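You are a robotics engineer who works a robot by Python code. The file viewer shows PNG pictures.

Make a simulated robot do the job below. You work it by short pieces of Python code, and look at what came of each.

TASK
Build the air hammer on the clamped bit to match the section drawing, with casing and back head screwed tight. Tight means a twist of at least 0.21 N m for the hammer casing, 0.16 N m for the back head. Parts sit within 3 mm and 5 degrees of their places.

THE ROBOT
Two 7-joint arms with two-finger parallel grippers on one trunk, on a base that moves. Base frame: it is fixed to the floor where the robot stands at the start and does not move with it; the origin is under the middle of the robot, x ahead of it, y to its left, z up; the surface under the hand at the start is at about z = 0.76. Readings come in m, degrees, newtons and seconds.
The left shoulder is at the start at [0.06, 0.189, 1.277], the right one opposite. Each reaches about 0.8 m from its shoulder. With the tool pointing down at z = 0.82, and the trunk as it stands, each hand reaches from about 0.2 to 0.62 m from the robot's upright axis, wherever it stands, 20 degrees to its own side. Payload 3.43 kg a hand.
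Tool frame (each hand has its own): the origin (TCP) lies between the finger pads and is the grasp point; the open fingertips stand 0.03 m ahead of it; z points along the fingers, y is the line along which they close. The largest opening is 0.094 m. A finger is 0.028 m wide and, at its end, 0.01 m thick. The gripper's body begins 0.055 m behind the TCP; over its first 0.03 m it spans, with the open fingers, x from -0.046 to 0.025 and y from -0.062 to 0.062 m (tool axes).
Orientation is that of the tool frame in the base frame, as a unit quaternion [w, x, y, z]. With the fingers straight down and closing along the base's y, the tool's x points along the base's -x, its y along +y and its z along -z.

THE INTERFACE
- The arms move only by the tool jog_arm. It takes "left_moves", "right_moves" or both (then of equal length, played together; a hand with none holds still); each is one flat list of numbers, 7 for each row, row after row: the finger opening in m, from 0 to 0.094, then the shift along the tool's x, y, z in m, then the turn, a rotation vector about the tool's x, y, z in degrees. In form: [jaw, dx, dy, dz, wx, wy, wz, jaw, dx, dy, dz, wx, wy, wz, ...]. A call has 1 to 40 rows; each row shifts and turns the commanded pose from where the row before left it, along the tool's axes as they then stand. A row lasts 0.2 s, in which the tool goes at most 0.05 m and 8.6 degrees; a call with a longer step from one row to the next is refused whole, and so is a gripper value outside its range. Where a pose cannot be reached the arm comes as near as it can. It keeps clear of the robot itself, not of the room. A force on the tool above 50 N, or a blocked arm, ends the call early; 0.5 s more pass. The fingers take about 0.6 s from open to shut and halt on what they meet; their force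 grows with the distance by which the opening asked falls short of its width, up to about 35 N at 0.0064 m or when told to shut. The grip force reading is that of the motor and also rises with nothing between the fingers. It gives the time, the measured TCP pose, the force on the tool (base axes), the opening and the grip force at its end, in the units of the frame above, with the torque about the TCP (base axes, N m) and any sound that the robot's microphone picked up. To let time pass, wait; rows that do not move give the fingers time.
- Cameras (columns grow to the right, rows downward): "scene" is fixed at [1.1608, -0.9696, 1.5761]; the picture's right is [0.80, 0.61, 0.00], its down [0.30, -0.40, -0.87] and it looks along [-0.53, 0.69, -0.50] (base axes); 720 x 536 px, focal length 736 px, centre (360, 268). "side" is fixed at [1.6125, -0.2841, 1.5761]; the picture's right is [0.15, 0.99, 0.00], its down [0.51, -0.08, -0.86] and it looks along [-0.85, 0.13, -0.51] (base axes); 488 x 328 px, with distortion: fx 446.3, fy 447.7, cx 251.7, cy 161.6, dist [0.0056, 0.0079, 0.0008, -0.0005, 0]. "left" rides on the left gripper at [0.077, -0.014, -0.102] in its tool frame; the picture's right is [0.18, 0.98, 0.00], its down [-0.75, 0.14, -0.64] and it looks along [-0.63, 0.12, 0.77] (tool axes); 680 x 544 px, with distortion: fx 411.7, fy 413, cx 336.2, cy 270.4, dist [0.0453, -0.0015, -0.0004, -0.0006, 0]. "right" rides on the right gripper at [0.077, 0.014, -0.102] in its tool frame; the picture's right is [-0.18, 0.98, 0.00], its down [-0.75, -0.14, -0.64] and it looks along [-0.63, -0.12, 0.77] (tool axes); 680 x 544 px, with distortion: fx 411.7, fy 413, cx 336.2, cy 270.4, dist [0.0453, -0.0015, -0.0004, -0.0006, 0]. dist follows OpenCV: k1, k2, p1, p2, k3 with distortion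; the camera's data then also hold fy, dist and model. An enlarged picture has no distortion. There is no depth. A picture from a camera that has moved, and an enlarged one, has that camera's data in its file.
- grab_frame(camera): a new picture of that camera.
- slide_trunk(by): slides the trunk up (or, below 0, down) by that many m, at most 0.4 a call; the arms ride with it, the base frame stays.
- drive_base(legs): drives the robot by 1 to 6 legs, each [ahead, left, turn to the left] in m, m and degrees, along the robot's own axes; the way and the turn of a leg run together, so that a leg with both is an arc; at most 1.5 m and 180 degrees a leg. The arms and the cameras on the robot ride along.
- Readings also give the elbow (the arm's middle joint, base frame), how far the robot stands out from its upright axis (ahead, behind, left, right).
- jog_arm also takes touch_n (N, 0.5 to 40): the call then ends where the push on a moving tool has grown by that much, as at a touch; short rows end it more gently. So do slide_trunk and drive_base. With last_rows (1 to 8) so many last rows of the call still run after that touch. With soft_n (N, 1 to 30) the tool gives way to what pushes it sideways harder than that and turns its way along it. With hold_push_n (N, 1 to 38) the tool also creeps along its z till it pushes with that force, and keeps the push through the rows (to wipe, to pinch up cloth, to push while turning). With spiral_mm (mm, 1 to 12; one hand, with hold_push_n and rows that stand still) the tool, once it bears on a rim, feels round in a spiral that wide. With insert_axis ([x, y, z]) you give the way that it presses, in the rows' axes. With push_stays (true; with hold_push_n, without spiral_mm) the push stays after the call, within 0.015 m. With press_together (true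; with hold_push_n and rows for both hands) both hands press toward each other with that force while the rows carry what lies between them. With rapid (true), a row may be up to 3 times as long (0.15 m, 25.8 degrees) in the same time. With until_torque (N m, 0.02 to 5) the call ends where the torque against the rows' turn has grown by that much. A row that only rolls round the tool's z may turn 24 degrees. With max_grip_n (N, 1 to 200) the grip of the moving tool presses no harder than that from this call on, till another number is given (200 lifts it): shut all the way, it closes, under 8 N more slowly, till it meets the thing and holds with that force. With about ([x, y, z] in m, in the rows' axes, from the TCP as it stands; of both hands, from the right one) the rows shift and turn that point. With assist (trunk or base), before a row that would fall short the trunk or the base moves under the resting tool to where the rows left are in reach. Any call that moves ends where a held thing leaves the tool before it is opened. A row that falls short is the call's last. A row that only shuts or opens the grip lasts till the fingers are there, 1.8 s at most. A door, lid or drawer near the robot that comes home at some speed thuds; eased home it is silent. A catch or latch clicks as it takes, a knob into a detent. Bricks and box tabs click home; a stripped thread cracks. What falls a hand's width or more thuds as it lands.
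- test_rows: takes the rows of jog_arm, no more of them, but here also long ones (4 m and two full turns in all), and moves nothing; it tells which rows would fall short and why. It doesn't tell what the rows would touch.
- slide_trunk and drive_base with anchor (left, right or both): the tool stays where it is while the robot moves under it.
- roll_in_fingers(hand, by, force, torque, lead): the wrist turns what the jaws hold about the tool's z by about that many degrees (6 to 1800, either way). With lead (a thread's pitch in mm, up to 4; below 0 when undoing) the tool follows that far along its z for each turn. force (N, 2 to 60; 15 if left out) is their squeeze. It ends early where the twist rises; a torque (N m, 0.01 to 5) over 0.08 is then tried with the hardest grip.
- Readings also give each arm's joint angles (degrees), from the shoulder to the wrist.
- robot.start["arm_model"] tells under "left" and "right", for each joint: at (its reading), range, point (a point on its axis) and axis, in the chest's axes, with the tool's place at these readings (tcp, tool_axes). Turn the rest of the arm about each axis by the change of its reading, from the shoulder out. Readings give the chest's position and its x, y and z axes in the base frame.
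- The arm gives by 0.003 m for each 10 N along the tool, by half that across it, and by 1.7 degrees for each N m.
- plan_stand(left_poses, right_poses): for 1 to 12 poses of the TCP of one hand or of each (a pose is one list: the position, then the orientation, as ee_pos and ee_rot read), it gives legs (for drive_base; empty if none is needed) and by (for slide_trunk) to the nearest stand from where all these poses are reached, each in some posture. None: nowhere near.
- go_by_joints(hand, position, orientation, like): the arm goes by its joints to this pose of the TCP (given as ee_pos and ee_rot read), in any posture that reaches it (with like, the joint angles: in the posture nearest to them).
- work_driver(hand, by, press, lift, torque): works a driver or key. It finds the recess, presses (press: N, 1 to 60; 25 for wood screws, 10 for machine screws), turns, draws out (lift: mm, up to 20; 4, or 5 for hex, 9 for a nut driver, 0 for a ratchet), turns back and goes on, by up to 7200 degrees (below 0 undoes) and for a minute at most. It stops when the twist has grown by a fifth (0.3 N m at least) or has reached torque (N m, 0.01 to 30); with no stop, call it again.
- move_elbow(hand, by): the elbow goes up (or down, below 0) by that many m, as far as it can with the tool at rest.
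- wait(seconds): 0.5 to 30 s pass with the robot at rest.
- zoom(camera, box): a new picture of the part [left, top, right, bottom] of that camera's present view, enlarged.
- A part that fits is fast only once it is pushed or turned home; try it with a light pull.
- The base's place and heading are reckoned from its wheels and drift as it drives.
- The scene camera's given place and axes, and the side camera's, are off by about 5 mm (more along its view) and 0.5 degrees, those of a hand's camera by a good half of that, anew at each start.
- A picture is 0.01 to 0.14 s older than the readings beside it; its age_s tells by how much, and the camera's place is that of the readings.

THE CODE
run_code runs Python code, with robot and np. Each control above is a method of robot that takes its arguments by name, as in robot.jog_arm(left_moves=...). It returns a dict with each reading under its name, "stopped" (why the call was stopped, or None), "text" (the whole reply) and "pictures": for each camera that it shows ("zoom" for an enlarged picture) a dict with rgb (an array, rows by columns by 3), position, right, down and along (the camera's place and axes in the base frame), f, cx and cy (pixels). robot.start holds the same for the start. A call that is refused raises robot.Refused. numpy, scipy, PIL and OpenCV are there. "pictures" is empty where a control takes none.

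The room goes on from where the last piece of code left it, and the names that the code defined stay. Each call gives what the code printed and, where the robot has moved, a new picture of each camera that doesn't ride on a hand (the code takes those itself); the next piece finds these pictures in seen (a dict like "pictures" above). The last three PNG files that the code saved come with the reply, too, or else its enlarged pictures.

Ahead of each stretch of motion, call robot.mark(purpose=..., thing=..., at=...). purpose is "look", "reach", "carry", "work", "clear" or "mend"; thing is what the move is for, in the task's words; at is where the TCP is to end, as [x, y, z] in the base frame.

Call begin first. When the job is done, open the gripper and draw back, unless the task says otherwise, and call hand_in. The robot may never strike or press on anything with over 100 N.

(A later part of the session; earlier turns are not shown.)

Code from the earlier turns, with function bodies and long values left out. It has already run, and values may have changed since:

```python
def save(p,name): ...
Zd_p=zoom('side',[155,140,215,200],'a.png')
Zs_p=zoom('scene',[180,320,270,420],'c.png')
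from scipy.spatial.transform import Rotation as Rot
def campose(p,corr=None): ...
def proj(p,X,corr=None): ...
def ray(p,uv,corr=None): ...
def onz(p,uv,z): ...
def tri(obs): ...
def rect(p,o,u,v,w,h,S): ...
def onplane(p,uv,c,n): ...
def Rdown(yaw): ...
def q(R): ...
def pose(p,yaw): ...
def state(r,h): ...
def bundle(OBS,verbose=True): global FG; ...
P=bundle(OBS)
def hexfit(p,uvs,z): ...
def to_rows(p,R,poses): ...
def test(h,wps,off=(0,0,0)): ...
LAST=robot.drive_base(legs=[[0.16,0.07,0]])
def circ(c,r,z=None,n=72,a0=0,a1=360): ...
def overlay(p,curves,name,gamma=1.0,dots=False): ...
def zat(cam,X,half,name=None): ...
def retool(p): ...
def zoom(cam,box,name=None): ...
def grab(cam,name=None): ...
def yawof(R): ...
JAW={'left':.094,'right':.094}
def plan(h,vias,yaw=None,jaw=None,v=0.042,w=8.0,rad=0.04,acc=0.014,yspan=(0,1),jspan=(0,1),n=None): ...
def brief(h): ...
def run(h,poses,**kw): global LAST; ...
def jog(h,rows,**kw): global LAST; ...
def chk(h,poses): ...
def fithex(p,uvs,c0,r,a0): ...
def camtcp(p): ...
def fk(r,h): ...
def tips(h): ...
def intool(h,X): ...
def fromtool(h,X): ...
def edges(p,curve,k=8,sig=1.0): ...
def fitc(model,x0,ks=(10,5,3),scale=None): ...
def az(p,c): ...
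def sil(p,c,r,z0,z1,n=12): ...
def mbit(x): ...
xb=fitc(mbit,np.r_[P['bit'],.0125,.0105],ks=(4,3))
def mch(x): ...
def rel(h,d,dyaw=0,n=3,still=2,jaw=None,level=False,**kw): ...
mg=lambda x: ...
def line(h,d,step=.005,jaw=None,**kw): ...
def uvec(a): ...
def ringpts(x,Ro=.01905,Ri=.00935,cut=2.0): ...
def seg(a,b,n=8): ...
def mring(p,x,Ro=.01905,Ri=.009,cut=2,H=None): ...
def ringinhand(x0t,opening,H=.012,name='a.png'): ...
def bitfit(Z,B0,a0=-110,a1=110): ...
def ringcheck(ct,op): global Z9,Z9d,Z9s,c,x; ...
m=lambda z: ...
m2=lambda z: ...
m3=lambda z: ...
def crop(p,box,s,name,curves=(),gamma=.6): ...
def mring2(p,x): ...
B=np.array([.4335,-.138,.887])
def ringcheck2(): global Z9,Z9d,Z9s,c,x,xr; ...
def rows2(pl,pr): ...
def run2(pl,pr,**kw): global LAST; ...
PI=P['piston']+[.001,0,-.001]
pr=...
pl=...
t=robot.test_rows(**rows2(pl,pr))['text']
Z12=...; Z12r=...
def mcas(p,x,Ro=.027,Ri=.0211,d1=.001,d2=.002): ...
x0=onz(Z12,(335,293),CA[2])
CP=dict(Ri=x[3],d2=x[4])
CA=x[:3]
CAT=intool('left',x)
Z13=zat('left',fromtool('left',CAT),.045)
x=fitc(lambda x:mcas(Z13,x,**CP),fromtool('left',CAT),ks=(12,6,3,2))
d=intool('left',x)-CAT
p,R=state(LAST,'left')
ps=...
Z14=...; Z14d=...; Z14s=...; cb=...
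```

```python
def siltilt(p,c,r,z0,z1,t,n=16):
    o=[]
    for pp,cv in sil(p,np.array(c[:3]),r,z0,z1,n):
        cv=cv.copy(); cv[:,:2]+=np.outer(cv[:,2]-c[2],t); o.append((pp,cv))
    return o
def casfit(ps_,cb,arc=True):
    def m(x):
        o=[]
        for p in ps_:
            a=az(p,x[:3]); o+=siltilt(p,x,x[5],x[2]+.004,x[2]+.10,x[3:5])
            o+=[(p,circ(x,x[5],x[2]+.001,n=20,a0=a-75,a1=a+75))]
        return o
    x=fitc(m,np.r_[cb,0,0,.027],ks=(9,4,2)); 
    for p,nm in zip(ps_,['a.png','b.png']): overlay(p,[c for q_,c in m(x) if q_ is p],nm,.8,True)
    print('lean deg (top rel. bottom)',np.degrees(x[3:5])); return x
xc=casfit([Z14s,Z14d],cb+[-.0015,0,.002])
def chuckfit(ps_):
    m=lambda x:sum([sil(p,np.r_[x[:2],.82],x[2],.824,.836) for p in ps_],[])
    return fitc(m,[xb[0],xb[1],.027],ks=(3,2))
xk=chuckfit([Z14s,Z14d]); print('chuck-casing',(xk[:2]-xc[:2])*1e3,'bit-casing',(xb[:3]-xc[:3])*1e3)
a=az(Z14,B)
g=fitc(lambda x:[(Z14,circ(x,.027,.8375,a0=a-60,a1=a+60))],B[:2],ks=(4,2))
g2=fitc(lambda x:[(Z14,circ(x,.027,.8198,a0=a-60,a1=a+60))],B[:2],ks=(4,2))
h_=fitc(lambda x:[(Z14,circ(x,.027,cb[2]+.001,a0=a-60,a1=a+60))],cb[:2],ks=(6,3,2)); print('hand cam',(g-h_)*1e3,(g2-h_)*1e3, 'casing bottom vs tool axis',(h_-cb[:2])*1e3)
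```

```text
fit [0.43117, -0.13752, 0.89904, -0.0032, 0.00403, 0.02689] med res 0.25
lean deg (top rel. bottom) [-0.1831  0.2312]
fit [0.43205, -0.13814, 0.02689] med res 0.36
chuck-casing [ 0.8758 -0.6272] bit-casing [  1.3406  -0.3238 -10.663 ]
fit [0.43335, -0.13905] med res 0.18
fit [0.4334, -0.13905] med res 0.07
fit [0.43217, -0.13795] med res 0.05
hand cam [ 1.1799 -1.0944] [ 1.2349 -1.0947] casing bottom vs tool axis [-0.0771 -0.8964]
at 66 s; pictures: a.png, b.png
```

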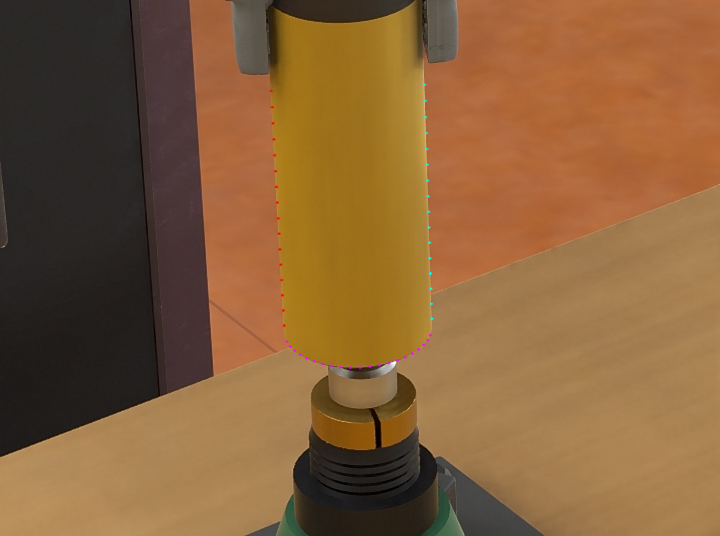

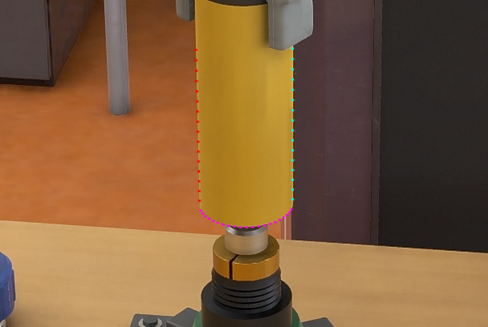

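```python
p,R=state(LAST,'left'); w=np.radians([.16,.15,0]); d=np.array([.0011+.0004,-.00075-.0004,0])
dz=np.cumsum([.003,.005,.005,.005,.005,.004,.004,.004,.004,.003,.003,.003,.003,.003,.003,.003,.003])
ps=[(p+d*min(1,(i+1)/3)-[0,0,z],Rot.from_rotvec(w*min(1,(i+1)/3))*R,0) for i,z in enumerate(dz)]
run('left',ps,touch_n=7)
def cascheck(cb):
    global Z14s,Z14d
    Z14s=zat('scene',B+[0,0,.01],.13); Z14d=zat('side',B+[0,0,.01],.14)
    xc=casfit([Z14s,Z14d],cb); print('chuck-casing',(xk[:2]-xc[:2])*1e3,'bottom z',xc[2]); overlay(zat('scene',B-[0,0,.045],.05),[],'c.png',.6); return xc
xc=cascheck([xk[0],xk[1],fromtool('left',[0,0,.1435])[2]])
```

```text
t 69.2 left [ 0.4328 -0.1377  0.9977] yaw -45.2 tilt [0.39 0.34] F [0.3, 0.8, -11.2] T [0.13, -0.06, 0.0] w 0.0536 gf 34.7 stopped stopped in row 13 (left hand): the force on the tool changed by as much as was asked; the commanded pose now lies on the row's line, as far along as the tool got
   {"left joints allow a turn about the tool's z of": [190.0, -150.0], 'stopped in row 13 (left hand)': "the force on the tool changed by as much as was asked; the commanded pose now lies on the row's line, as far along as the tool got"}
fit [0.43232, -0.13831, 0.85451, -0.00024, -0.00236, 0.02686] med res 0.26
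lean deg (top rel. bottom) [-0.0136 -0.1349]
chuck-casing [-0.2685  0.169 ] bottom z 0.8545140784243965
at 69 s; pictures: scene, side, a.png, b.png, c.png
```

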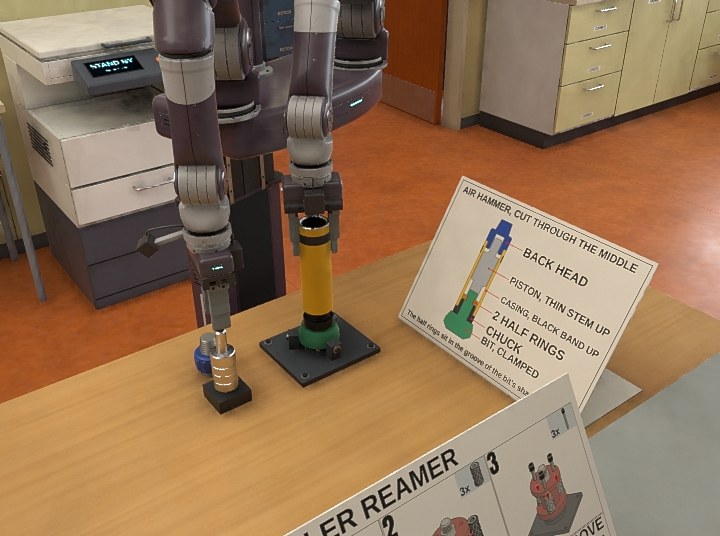

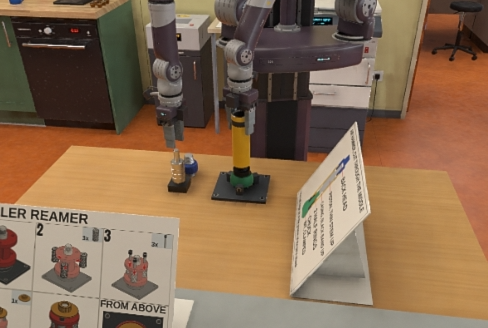

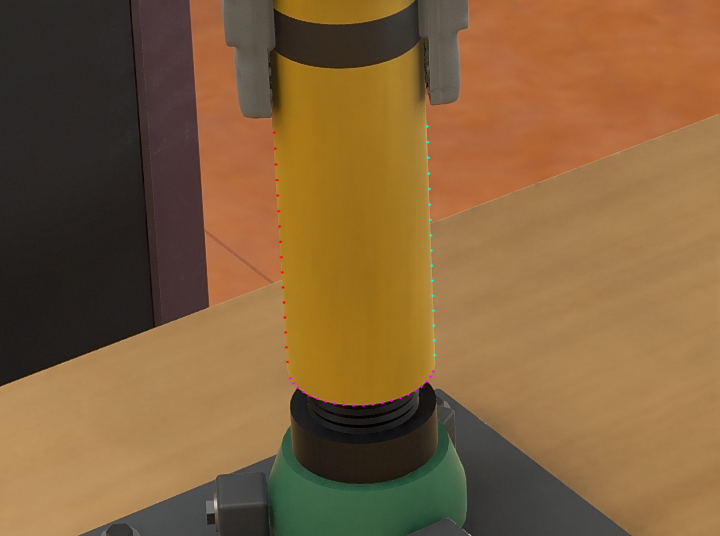

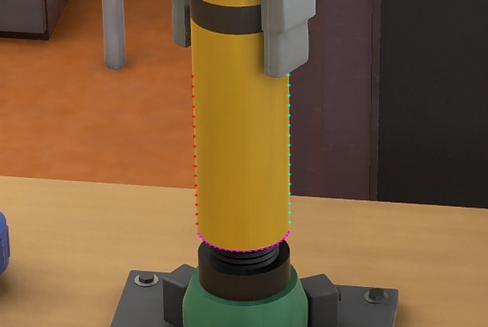

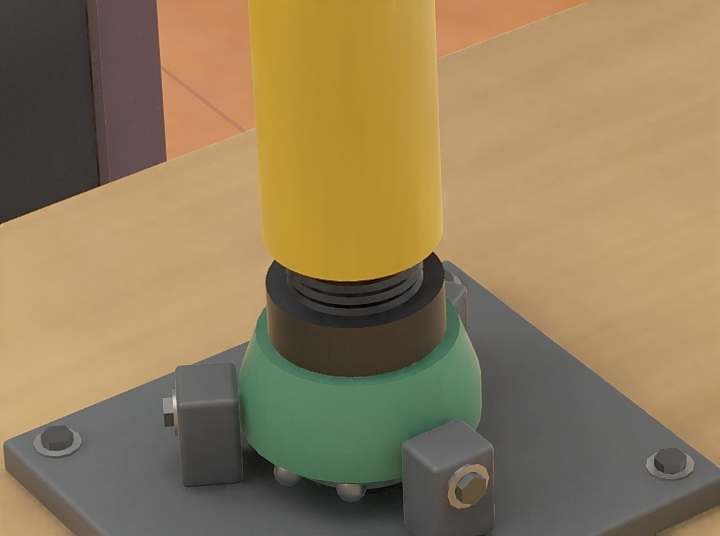

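```python
rows=[[0]*7,[0,0,0,0,0,0,8],[0,0,0,0,0,0,14]]+[[0,0,0,0,0,0,18]]*8+[[0,0,0,0,0,0,10]]
print(robot.test_rows(left_moves=[float(a) for r in rows for a in r])['text'])
robot.mark(purpose='work',thing='casing',at=[B[0],B[1],.982])
jog('left',rows,hold_push_n=10,until_torque=.3)
xc=cascheck([xk[0],xk[1],fromtool('left',[0,0,.1435])[2]])
```

```text
every row is in reach
t 72.0 left [ 0.4319 -0.1393  0.9949] yaw 139.0 tilt [0.25 0.03] F [2.3, 2.5, -3.2] T [0.08, 0.0, 0.04] w 0.0536 gf 34.9 stopped None
   {"left joints allow a turn about the tool's z of": [10.0, -330.0]}
fit [0.43243, -0.13847, 0.85247, 0.00412, -0.00186, 0.02688] med res 0.28
lean deg (top rel. bottom) [ 0.2359 -0.1064]
chuck-casing [-0.3817  0.3253] bottom z 0.8524723745081749
at 72 s; pictures: scene, side, a.png, b.png, c.png
```

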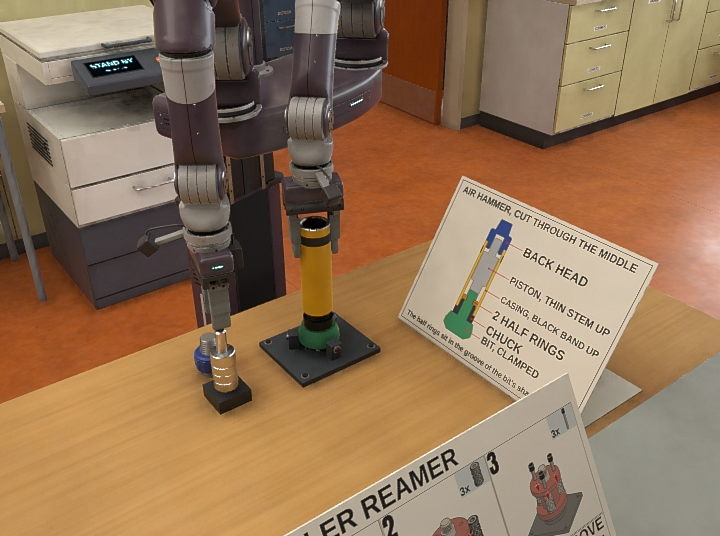

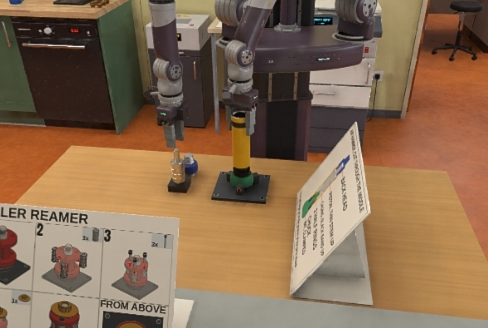

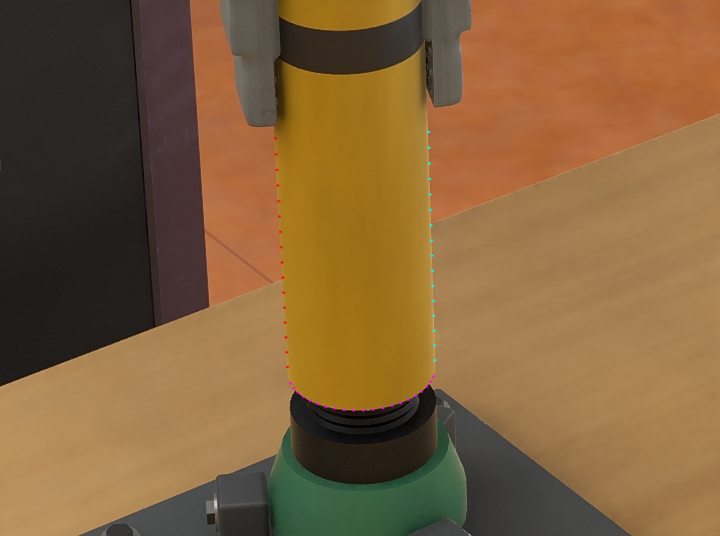

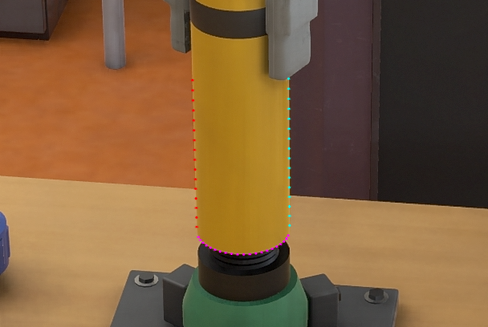

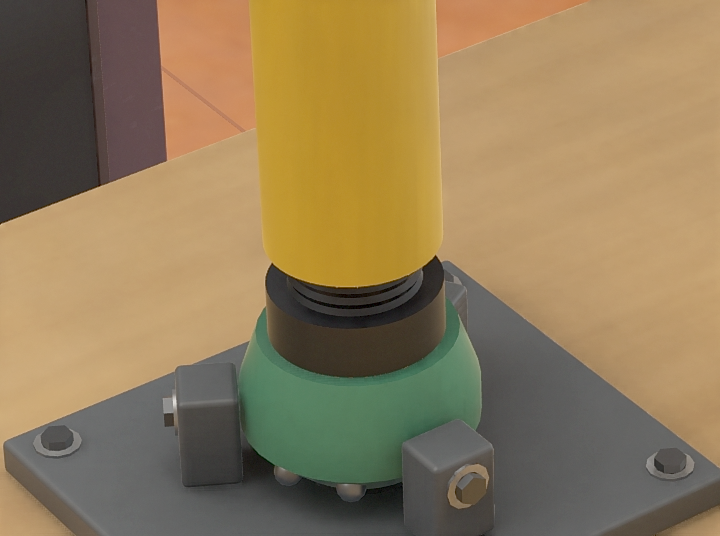

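```python
LAST=robot.roll_in_fingers(hand='left',by=1500,force=25,torque=0.33,lead=4); brief('left'); print(LAST['text'])
xc=cascheck([xk[0],xk[1],max(.8385,fromtool('left',[0,0,.1435])[2])])
```

```text
t 129.4 left [ 0.4338 -0.1369  0.9843] yaw -50.9 tilt [-0.05  0.15] F [1.2, 0.1, 0.0] T [-0.05, 0.02, 0.0] w 0.0681 gf 0.0 stopped the twist at the wrist rose to the torque asked for
   {'left_mean force': [0.9, -0.59, -0.36], 'right_mean force': [-0.05, -0.24, 0.03], 'fingers rolled': 1253.0, 'strokes': 10}
time_s: 129.4
left_ee_pos: [0.4338, -0.1369, 0.9843]
left_ee_rot: [-0.001, 0.43, 0.903, 0.001]
left_force: [1.2, 0.1, 0.0]
left_mean force: [0.9, -0.59, -0.36]
left_ft_torque: [-0.05, 0.02, 0.0]
left_grip_width: 0.0681
left_grip_force: 0.0
left_joint angles: [-61.6, 45.6, 28.0, 74.7, 0.1, 31.8, 10.6]
left_elbow: [0.3504, 0.0131, 1.4028]
right_ee_pos: [0.3965, -0.3356, 0.9523]
right_ee_rot: [-0.001, -0.499, 0.867, -0.001]
right_force: [-1.0, -1.1, 0.5]
right_mean force: [-0.05, -0.24, 0.03]
right_ft_torque: [0.04, 0.0, -0.01]
right_grip_width: 0.0397
right_grip_force: 0.0
right_joint angles: [50.6, 29.1, 44.7, 105.7, 1.0, 0.2, -111.6]
right_elbow: [0.3737, -0.3055, 1.429]
trunk travel left (down, up): [-0.851, 0.139]
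robot x, y, heading: [0.1587, 0.0668, 0.1]
stands out: [0.327, 0.26, 0.279, 0.49]
chest position: [0.1601, 0.0665, 1.2791]
chest axes: [[1.0, 0.0, -0.0008], [0.0, 1.0, 0.002], [0.0008, -0.002, 1.0]]
fingers rolled: 1253.0
strokes: 10
stopped: the twist at the wrist rose to the torque asked for
fit [0.43268, -0.13821, 0.83821, 0.00149, 0.00675, 0.02677] med res 0.23
lean deg (top rel. bottom) [0.0853 0.3867]
chuck-casing [-0.6272  0.0697] bottom z 0.8382116337102649
at 129 s; pictures: scene, side, a.png, b.png, c.png
```

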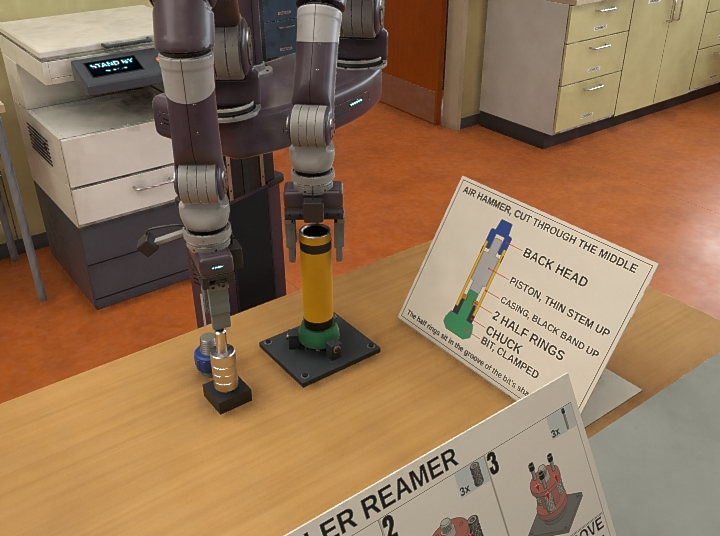

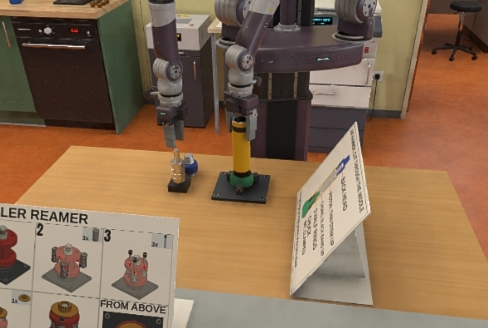

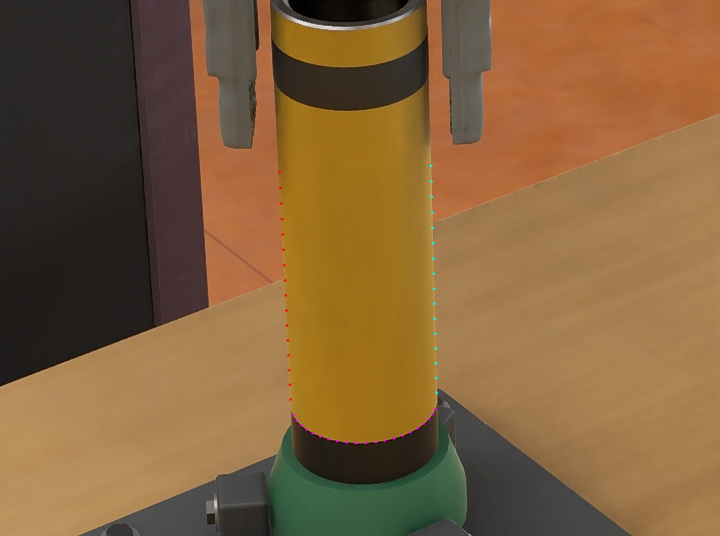

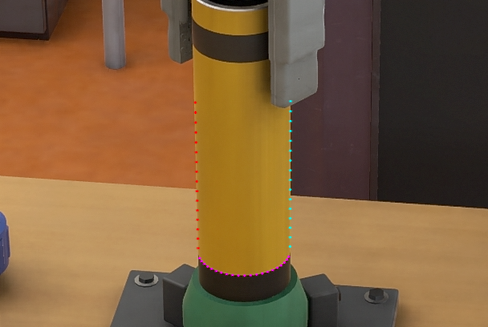

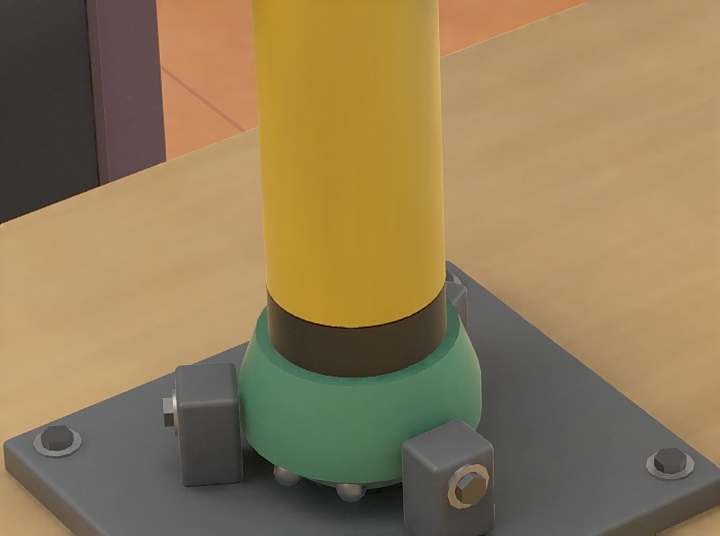

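```python
JAW['left']=.068
Z15=zat('right',PI-[0,0,.02],.04)
def mpis(p,x):
    a=az(p,np.array(x[:3])); return [(p,circ(x,.007,n=40)),(p,circ(x,.009,x[2]-.002,n=40)),(p,circ(x,x[3],x[2]-x[4],n=40,a0=a-120,a1=a+120))]
x0=onz(Z12r,(328,335),PI[2])
x=fitc(lambda x:mpis(Z15,x),np.r_[x0,.0205,.0412],ks=(12,6,3,2)); overlay(Z15,[c for p,c in mpis(Z15,x)],'a.png',1,True); print(intool('right',x[:3]))
assert np.linalg.norm(x[:3]-PI)<.005
PI=x[:3]
p,R=state(LAST,'left')
pl=plan('left',[(p[0],p[1],1.095),(.45,.22,1.15)],yaw=-40,rad=.04,v=.04,acc=.01,yspan=(.3,1))
pr=plan('right',[(PI[0],PI[1],.94),(PI[0],PI[1],PI[2]+.016)],yaw=60,jaw=.034,v=.008,acc=.003)
t=robot.test_rows(**rows2(pl,pr))['text']; print(len(pl),len(pr),t)
if 'every row' in t:
    robot.mark(purpose='reach',thing='piston',at=[PI[0],PI[1],PI[2]+.016]); run2(pl,pr)
    Z16=zat('right',PI-[0,0,.02],.04)
    x=fitc(lambda x:mpis(Z16,x),x,ks=(14,6,3,2)); overlay(Z16,[c for p,c in mpis(Z16,x)],'b.png',1,True); print(intool('right',x[:3]))
    Z16s=zat('scene',PI,.05); overlay(Z16s,tips('right')+[circ(x,.007)],'c.png',1,True)
```

```text
fit [0.39144, -0.34389, 0.91643, 0.01816, 0.03891] med res 1.14
[0.0096 0.0002 0.0359]
Traceback (most recent call last):
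  File "code55", line 7, in <module>
    assert np.linalg.norm(x[:3]-PI)<.005
           ^^^^^^^^^^^^^^^^^^^^^^^^^^^^^
AssertionError
at 129 s; pictures: a.png
```

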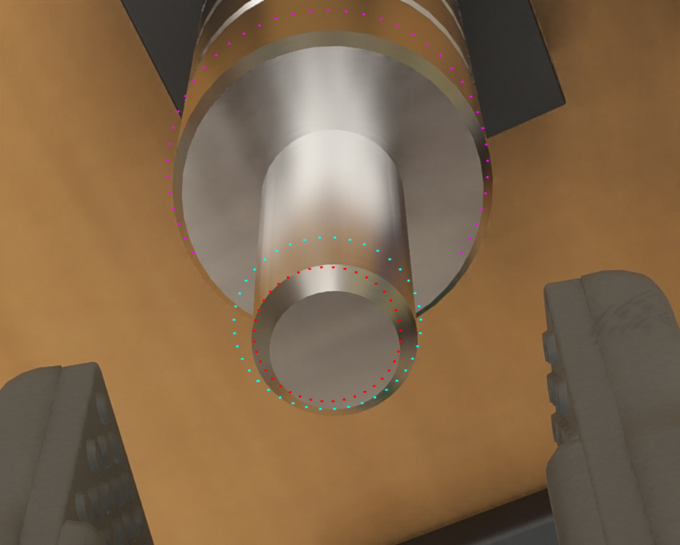

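```python
x0=onz(Z15,(335,349),PI[2])
x=fitc(lambda x:mpis(Z15,x),np.r_[x0,.0205,.0412],ks=(5,3,2)); overlay(Z15,[c for p,c in mpis(Z15,x)],'a.png',1,True); print(intool('right',x[:3]))
Z16s=zat('scene',PI,.05); overlay(Z16s,tips('right')+[circ(x,.007)],'c.png',1,True)
xp=fitc(lambda x:sum([sil(p,x,x[3],x[2]-.03,x[2]-.005)+sil(p,x,x[4],x[2]-.105,x[2]-.045) +[(p,circ(x,.007,n=24,a0=az(p,x[:3])+120,a1=az(p,x[:3])+240))] for p in(Zs_p,Zd_p)],[]),np.r_[P['piston'],.009,.0205],ks=(3,2))
```

```text
fit [0.39765, -0.3355, 0.89954, 0.02027, 0.04212] med res 0.26
[-0.0008 -0.0009  0.0528]
code28:4: RuntimeWarning: invalid value encountered in arccos
  C=campose(p)[0]; d=C[:2]-c[:2]; D=np.linalg.norm(d); a=np.arctan2(d[1],d[0]); b=np.arccos(r/D)
fit [0.39616, -0.33552, 0.90094, 0.00897, 0.02021] med res 0.23
at 129 s; pictures: a.png, c.png
```

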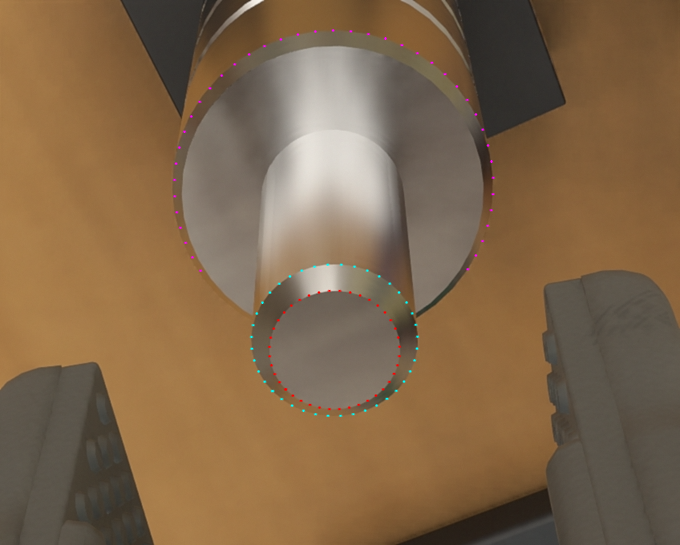

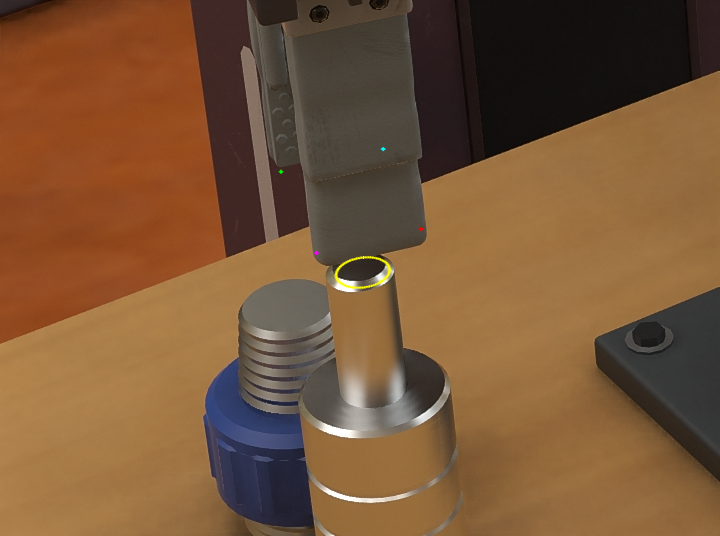

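```python
PI=x[:3].copy(); PX=x.copy()
p,R=state(LAST,'left')
pl=plan('left',[(p[0],p[1],1.095),(.45,.22,1.15)],yaw=-40,rad=.04,v=.04,acc=.01,yspan=(.3,1))
pr=plan('right',[(PI[0],PI[1],.94),(PI[0],PI[1],PI[2]+.016)],yaw=60,jaw=.034,v=.008,acc=.003)
t=robot.test_rows(**rows2(pl,pr))['text']; print(len(pl),len(pr),t)
if 'every row' in t:
    robot.mark(purpose='reach',thing='piston',at=[PI[0],PI[1],PI[2]+.016]); run2(pl,pr)
    Z16=zat('right',PI-[0,0,.02],.04)
    overlay(Z16,[c for p,c in mpis(Z16,PX)],'b.png',1,True)
    Z16s=zat('scene',[B[0],B[1],1.0],.05); Z16d=zat('side',[B[0],B[1],1.0],.05); overlay(Z16s,[],'c.png')
```

```text
15 7 every row is in reach
t 133.5 left [0.4464 0.22   1.1499] yaw -40.1 tilt [ 0.07 -0.15] F [0.6, -0.5, -0.9] T [0.0, 0.03, 0.05] w 0.0681 gf 0.0 stopped None
   {"left joints allow a turn about the tool's z of": [140.0, -200.0], "right joints allow a turn about the tool's z of": [360.0, -220.0]}
t 133.5 right [ 0.398  -0.3348  0.9152] yaw 60.1 tilt [-0.06  0.1 ] F [-0.5, 0.5, 0.7] T [-0.02, -0.02, 0.01] w 0.034 gf 0.0 stopped None
   {"left joints allow a turn about the tool's z of": [140.0, -200.0], "right joints allow a turn about the tool's z of": [360.0, -220.0]}
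at 134 s; pictures: scene, side, b.png, c.png
```

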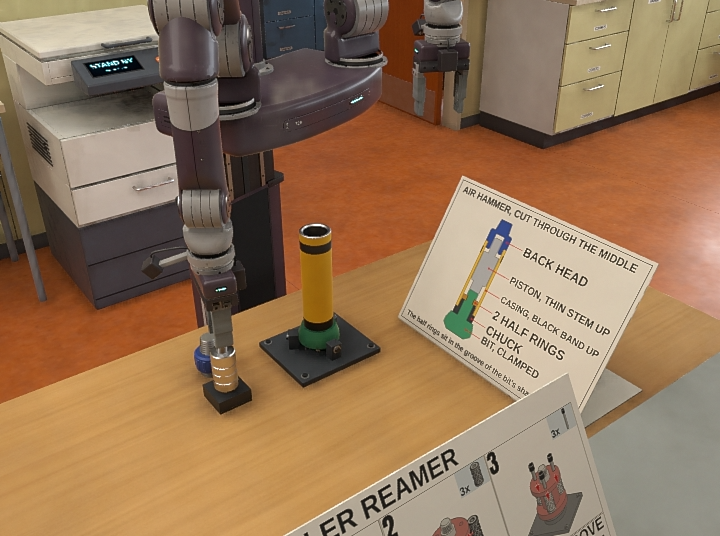

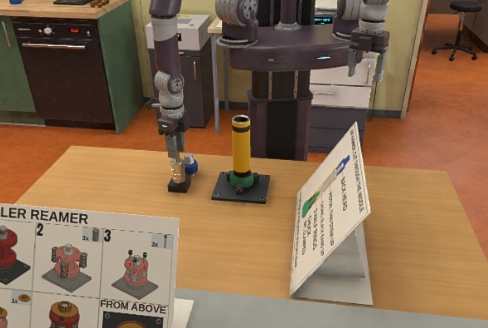

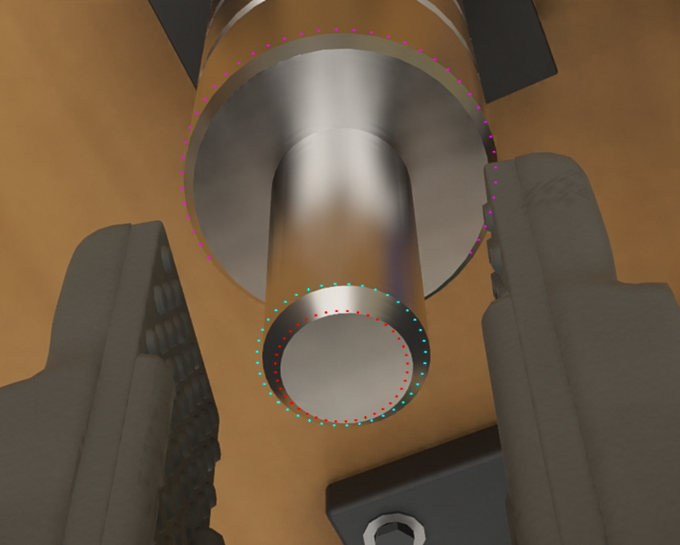

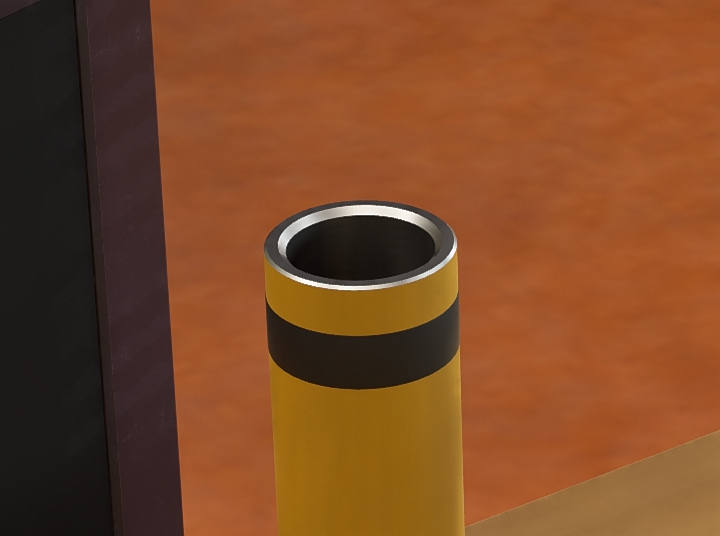

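```python
def mtop(x):
    o=[]
    for p in(Z16s,Z16d):
        a=az(p,x[:3]); o+=sil(p,x,x[3],x[2]-.05,x[2]-.003)+[(p,circ(x,.026,n=20,a0=a+130,a1=a+230))]
    return o
xt=fitc(mtop,[.4328,-.1375,1.008,.027],ks=(6,3,2))
jog('right',[[0,0,0,0,0,0,0]])
BOX=[240,110,450,320]
Za=zoom('right',BOX,'a.png')
robot.mark(purpose='carry',thing='piston',at=[B[0],B[1],1.039])
jog('right',[[0,0,0,-.003,0,0,0],[0,0,0,-.005,0,0,0],[0,0,0,-.005,0,0,0],[0,0,0,-.003,0,0,0]])
Zb=zoom('right',BOX,'b.png')
```

```text
fit [0.43292, -0.13771, 1.0069, 0.02697] med res 0.47
t 134.1 right [ 0.3976 -0.3343  0.9153] yaw 60.1 tilt [-0.21  0.14] F [-0.3, 0.2, -0.6] T [-0.01, 0.01, 0.02] w 0.0173 gf 34.9 stopped None
   {'left_mean force': [0.11, -0.23, -0.14], 'right_mean force': [0.21, -0.1, 0.1], "right joints allow a turn about the tool's z of": [360.0, -220.0]}
t 135.2 right [ 0.3971 -0.3355  0.9301] yaw 60.1 tilt [-0.21  0.14] F [-0.3, -0.3, -8.6] T [0.0, 0.01, -0.01] w 0.0174 gf 35.1 stopped None
   {"right joints allow a turn about the tool's z of": [360.0, -220.0]}
at 135 s; pictures: scene, side, a.png, b.png
```

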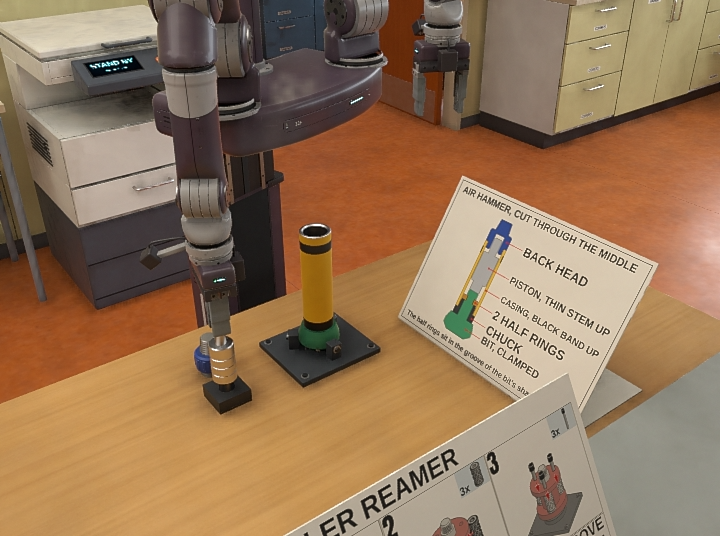

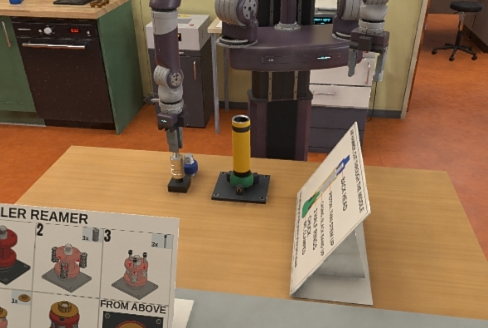

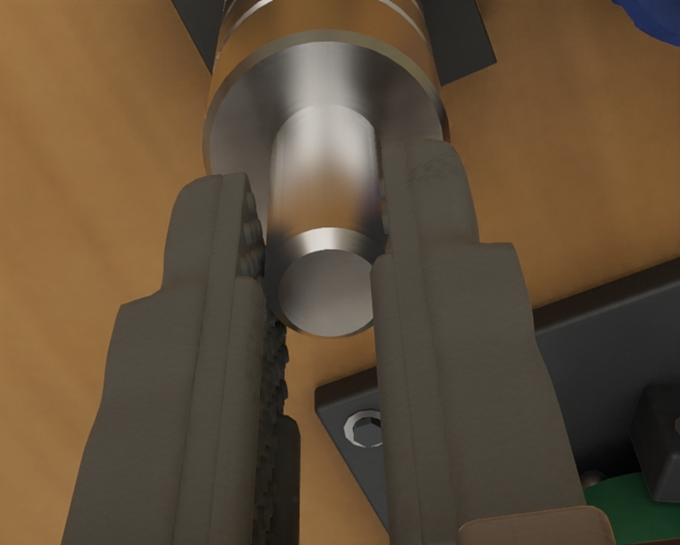

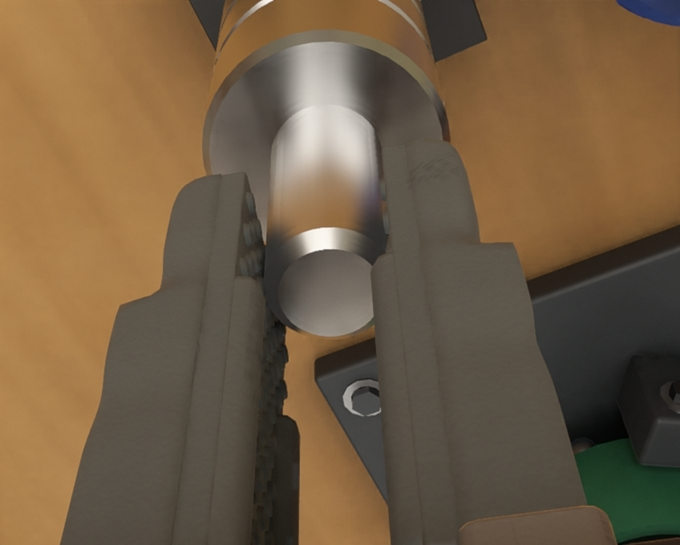

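```python
p,R=state(LAST,'right'); T=np.array([.434,-.1378,0])
ps=plan('right',[(p[0],p[1],1.02),(T[0]-.012,T[1]-.065,1.185),(T[0],T[1],1.183),(T[0],T[1],1.166)],yaw=60,rad=.05,v=.02,acc=.003)
if chk('right',ps):
    run('right',ps+[ps[-1]]*2)
    Zb=zoom('right',BOX,'a.png')
    pb=fromtool('right',[0,0,.151]); 
    Z17s=zat('scene',[B[0],B[1],1.06],.12); overlay(Z17s,[circ(pb,.013)],'b.png',1,True)
    Z17d=zat('side',[B[0],B[1],1.06],.13); overlay(Z17d,[circ(pb,.013,n=18)],'c.png',1,True)
```

```text
25 every row is in reach
t 140.7 right [ 0.4335 -0.1374  1.1665] yaw 60.0 tilt [0. 0.] F [0.3, 0.0, -8.6] T [0.02, 0.02, 0.04] w 0.0174 gf 35.1 stopped None
   {'left_mean force': [-0.41, 0.03, -0.11], 'right_mean force': [0.1, 0.09, -8.89], "right joints allow a turn about the tool's z of": [230.0, -110.0]}
at 141 s; pictures: scene, side, a.png, b.png, c.png
```

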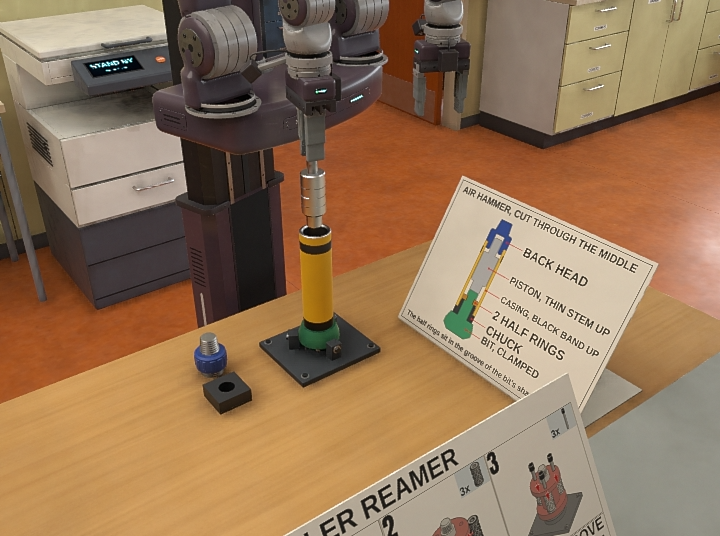

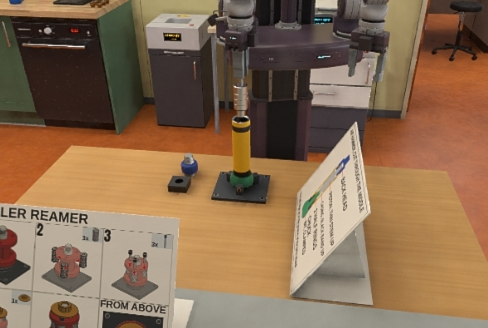

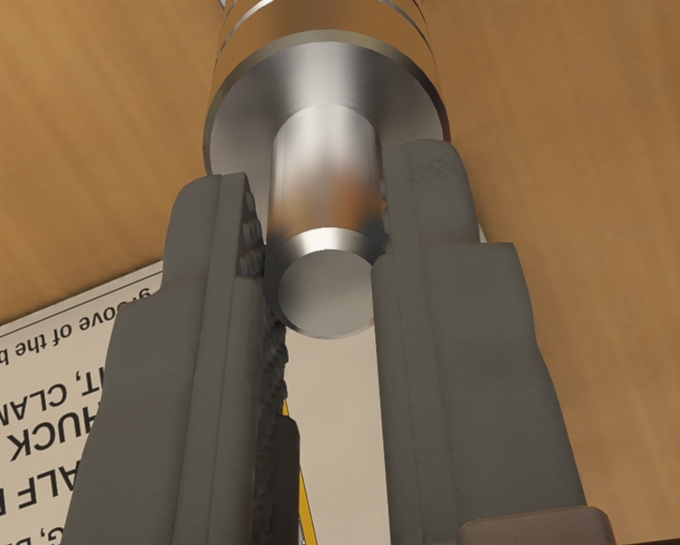

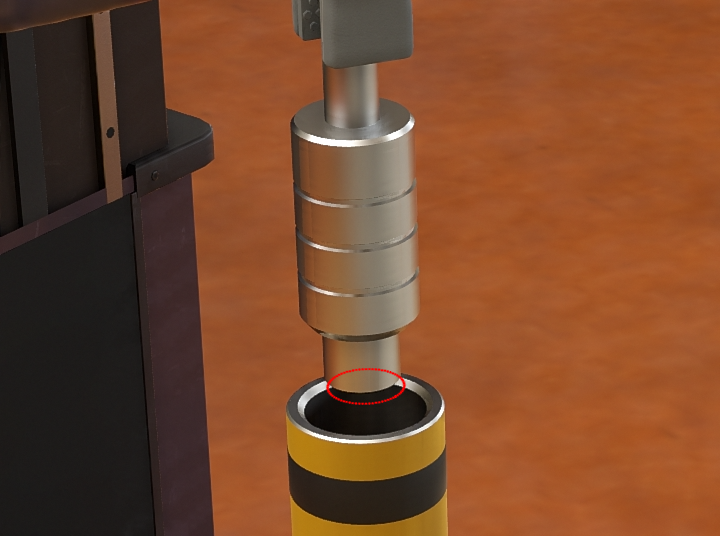

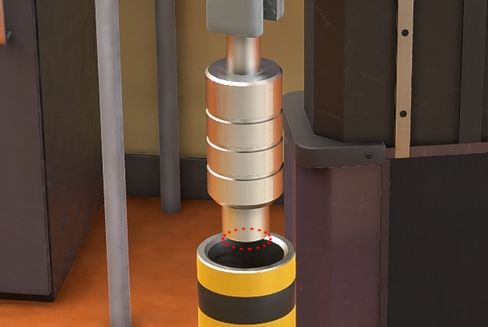

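```python
def pisfit(ps_,c0):
    z=c0[2]
    m=lambda x:sum([siltilt(p,np.r_[x[:2],z],x[4],z+.004,z+.066,x[2:4],n=30) for p in ps_],[])
    x=fitc(m,np.r_[c0[:2],0,0,.0202],ks=(7,3,2))
    for p,nm in zip(ps_,['a.png','b.png']): overlay(p,[c for q_,c in m(x) if q_ is p],nm,1,True)
    m=lambda x:sum([sil(p,np.r_[x[:2],1.],x[2],.975,1.004,n=20) for p in ps_],[])
    k=fitc(m,[xt[0],xt[1],.027],ks=(3,2))
    print('casing-piston',(k[:2]-x[:2])*1e3,'lean',np.degrees(x[2:4])); return x,k
xq,xk2=pisfit([Z17s,Z17d],pb+[-.0015,0,.027])
a=az(Z17s,pb)
zb_=fitc(lambda z:[(Z17s,circ(xq,.013,z[0],n=20,a0=a-50,a1=a+50))],[pb[2]+.003],ks=(6,3))
zs_=fitc(lambda z:[(Z17s,circ(xq,.0185,z[0],n=20,a0=a+100,a1=a+145))],[pb[2]+.097],ks=(6,3))
Z17=zat('right',[B[0],B[1],1.007],.06); overlay(Z17,[circ(T,.027,1.006),circ(pb,.0202,pb[2]+.027)],'c.png',1,True)
```

```text
fit [0.43254, -0.13786, -0.01615, 0.02027, 0.0201] med res 0.50
fit [0.43265, -0.1375, 0.027] med res 0.27
casing-piston [0.1178 0.3618] lean [-0.9254  1.1612]
fit [1.01953] med res 0.01
fit [1.11381] med res 0.42
at 141 s; pictures: a.png, b.png, c.png
```

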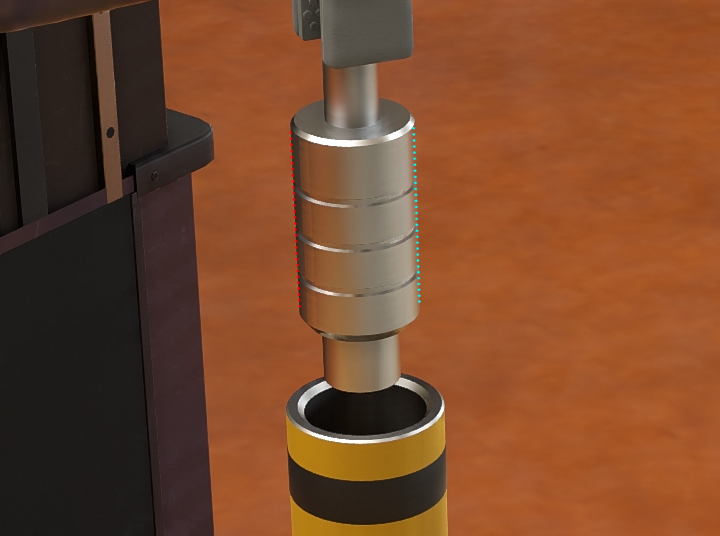

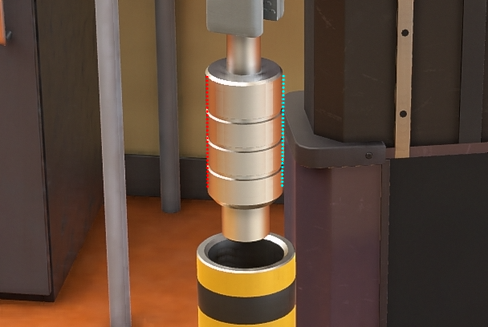

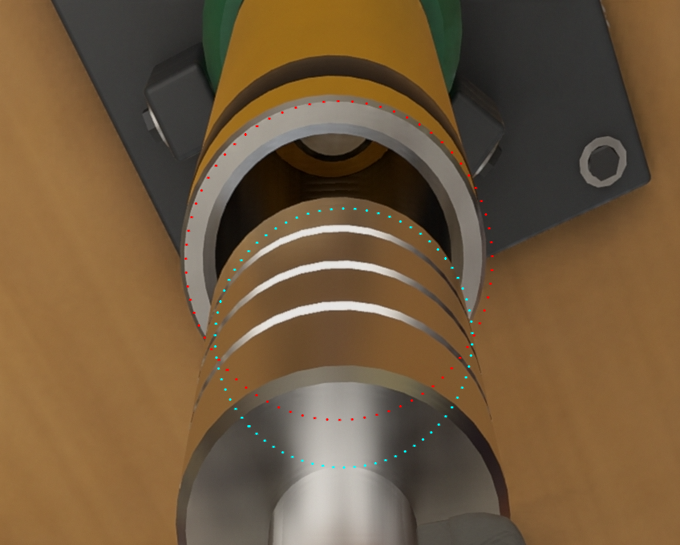

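```python
a=az(Z17,pb)
mc=lambda x:[(Z17,circ(x,.027,x[2]-.001,n=30,a0=a-110,a1=a+110)),(Z17,circ(x,.021,x[2]-.002,n=30,a0=a-100,a1=a+100))]
k=fitc(mc,fromtool('right',[.001,-.0016,.1605]),ks=(4,2)); print('casing top in tool',intool('right',k))
for uvs,nm in(([(333,366)],'top'),([(335,197)],'low')):
    pass
ztop=zs_[0]-.002-xt[2]+k[2]; zlow=zb_[0]+.025-xt[2]+k[2]
m1=lambda x:[(Z17,circ(x,.0202,ztop,n=30,a0=a-80,a1=a+80))]
u1=fitc(m1,fromtool('right',[0,0,.056])[:2],ks=(10,4,2)); print('body top',intool('right',np.r_[u1,ztop]))
m2=lambda x:[(Z17,circ(x,.0202,zlow,n=30,a0=a-70,a1=a+70))]
u2=fitc(m2,fromtool('right',[.0015,-.0004,.12])[:2],ks=(6,3,2)); print('body low',intool('right',np.r_[u2,zlow]))
overlay(Z17,[c for p,c in mc(k)+m1(u1)+m2(u2)],'c.png',1,True)
```

```text
fit [0.43482, -0.13839, 1.00177] med res 0.76
casing top in tool [ 0.0002 -0.0016  0.1647]
fit [0.43346, -0.13798] med res 0.48
body top [ 0.0005 -0.0003  0.0598]
fit [0.43359, -0.13861] med res 0.45
body low [ 0.001  -0.0007  0.1271]
at 141 s; pictures: c.png
```

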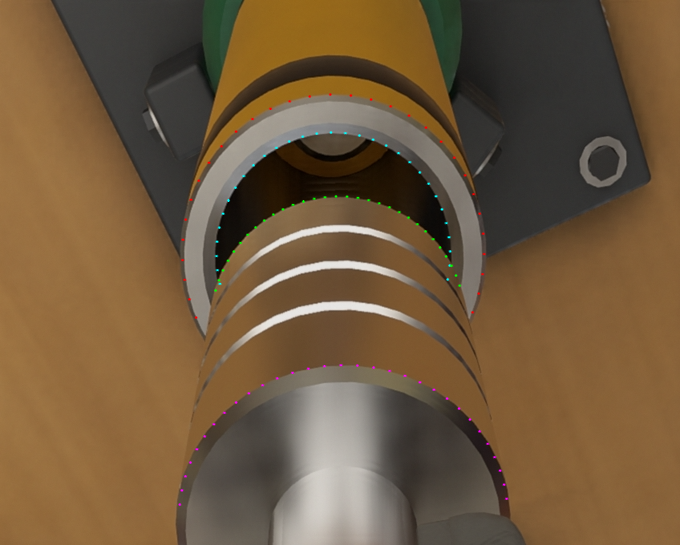

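```python
rows=[[0,-.0003,-.0002,.003,0,0,0],[0,-.0003,-.0002,.005,0,0,0]]+[[0,0,0,.005,0,0,0]]*23+[[0,0,0,.003,0,0,0]]+[[0,0,0,.0015,0,0,0]]*7
jog('right',rows,touch_n=7)
Za=zoom('right',BOX,'a.png'); Z18s=zat('scene',[B[0],B[1],1.01],.05,'b.png'); Z18d=zat('side',[B[0],B[1],1.01],.05,'c.png')
```

```text
t 147.3 right [ 0.4345 -0.1363  1.0378] yaw 60.0 tilt [-0.1  -0.06] F [-0.2, -1.2, -7.9] T [-0.02, 0.08, 0.01] w 0.0174 gf 35.5 stopped stopped in row 30 (right hand): the force on the tool changed by as much as was asked; the commanded pose now lies on the row's line, as far along as the tool got
   {"right joints allow a turn about the tool's z of": [360.0, -270.0], 'stopped in row 30 (right hand)': "the force on the tool changed by as much as was asked; the commanded pose now lies on the row's line, as far along as the tool got"}
at 147 s; pictures: scene, side, a.png, b.png, c.png
```

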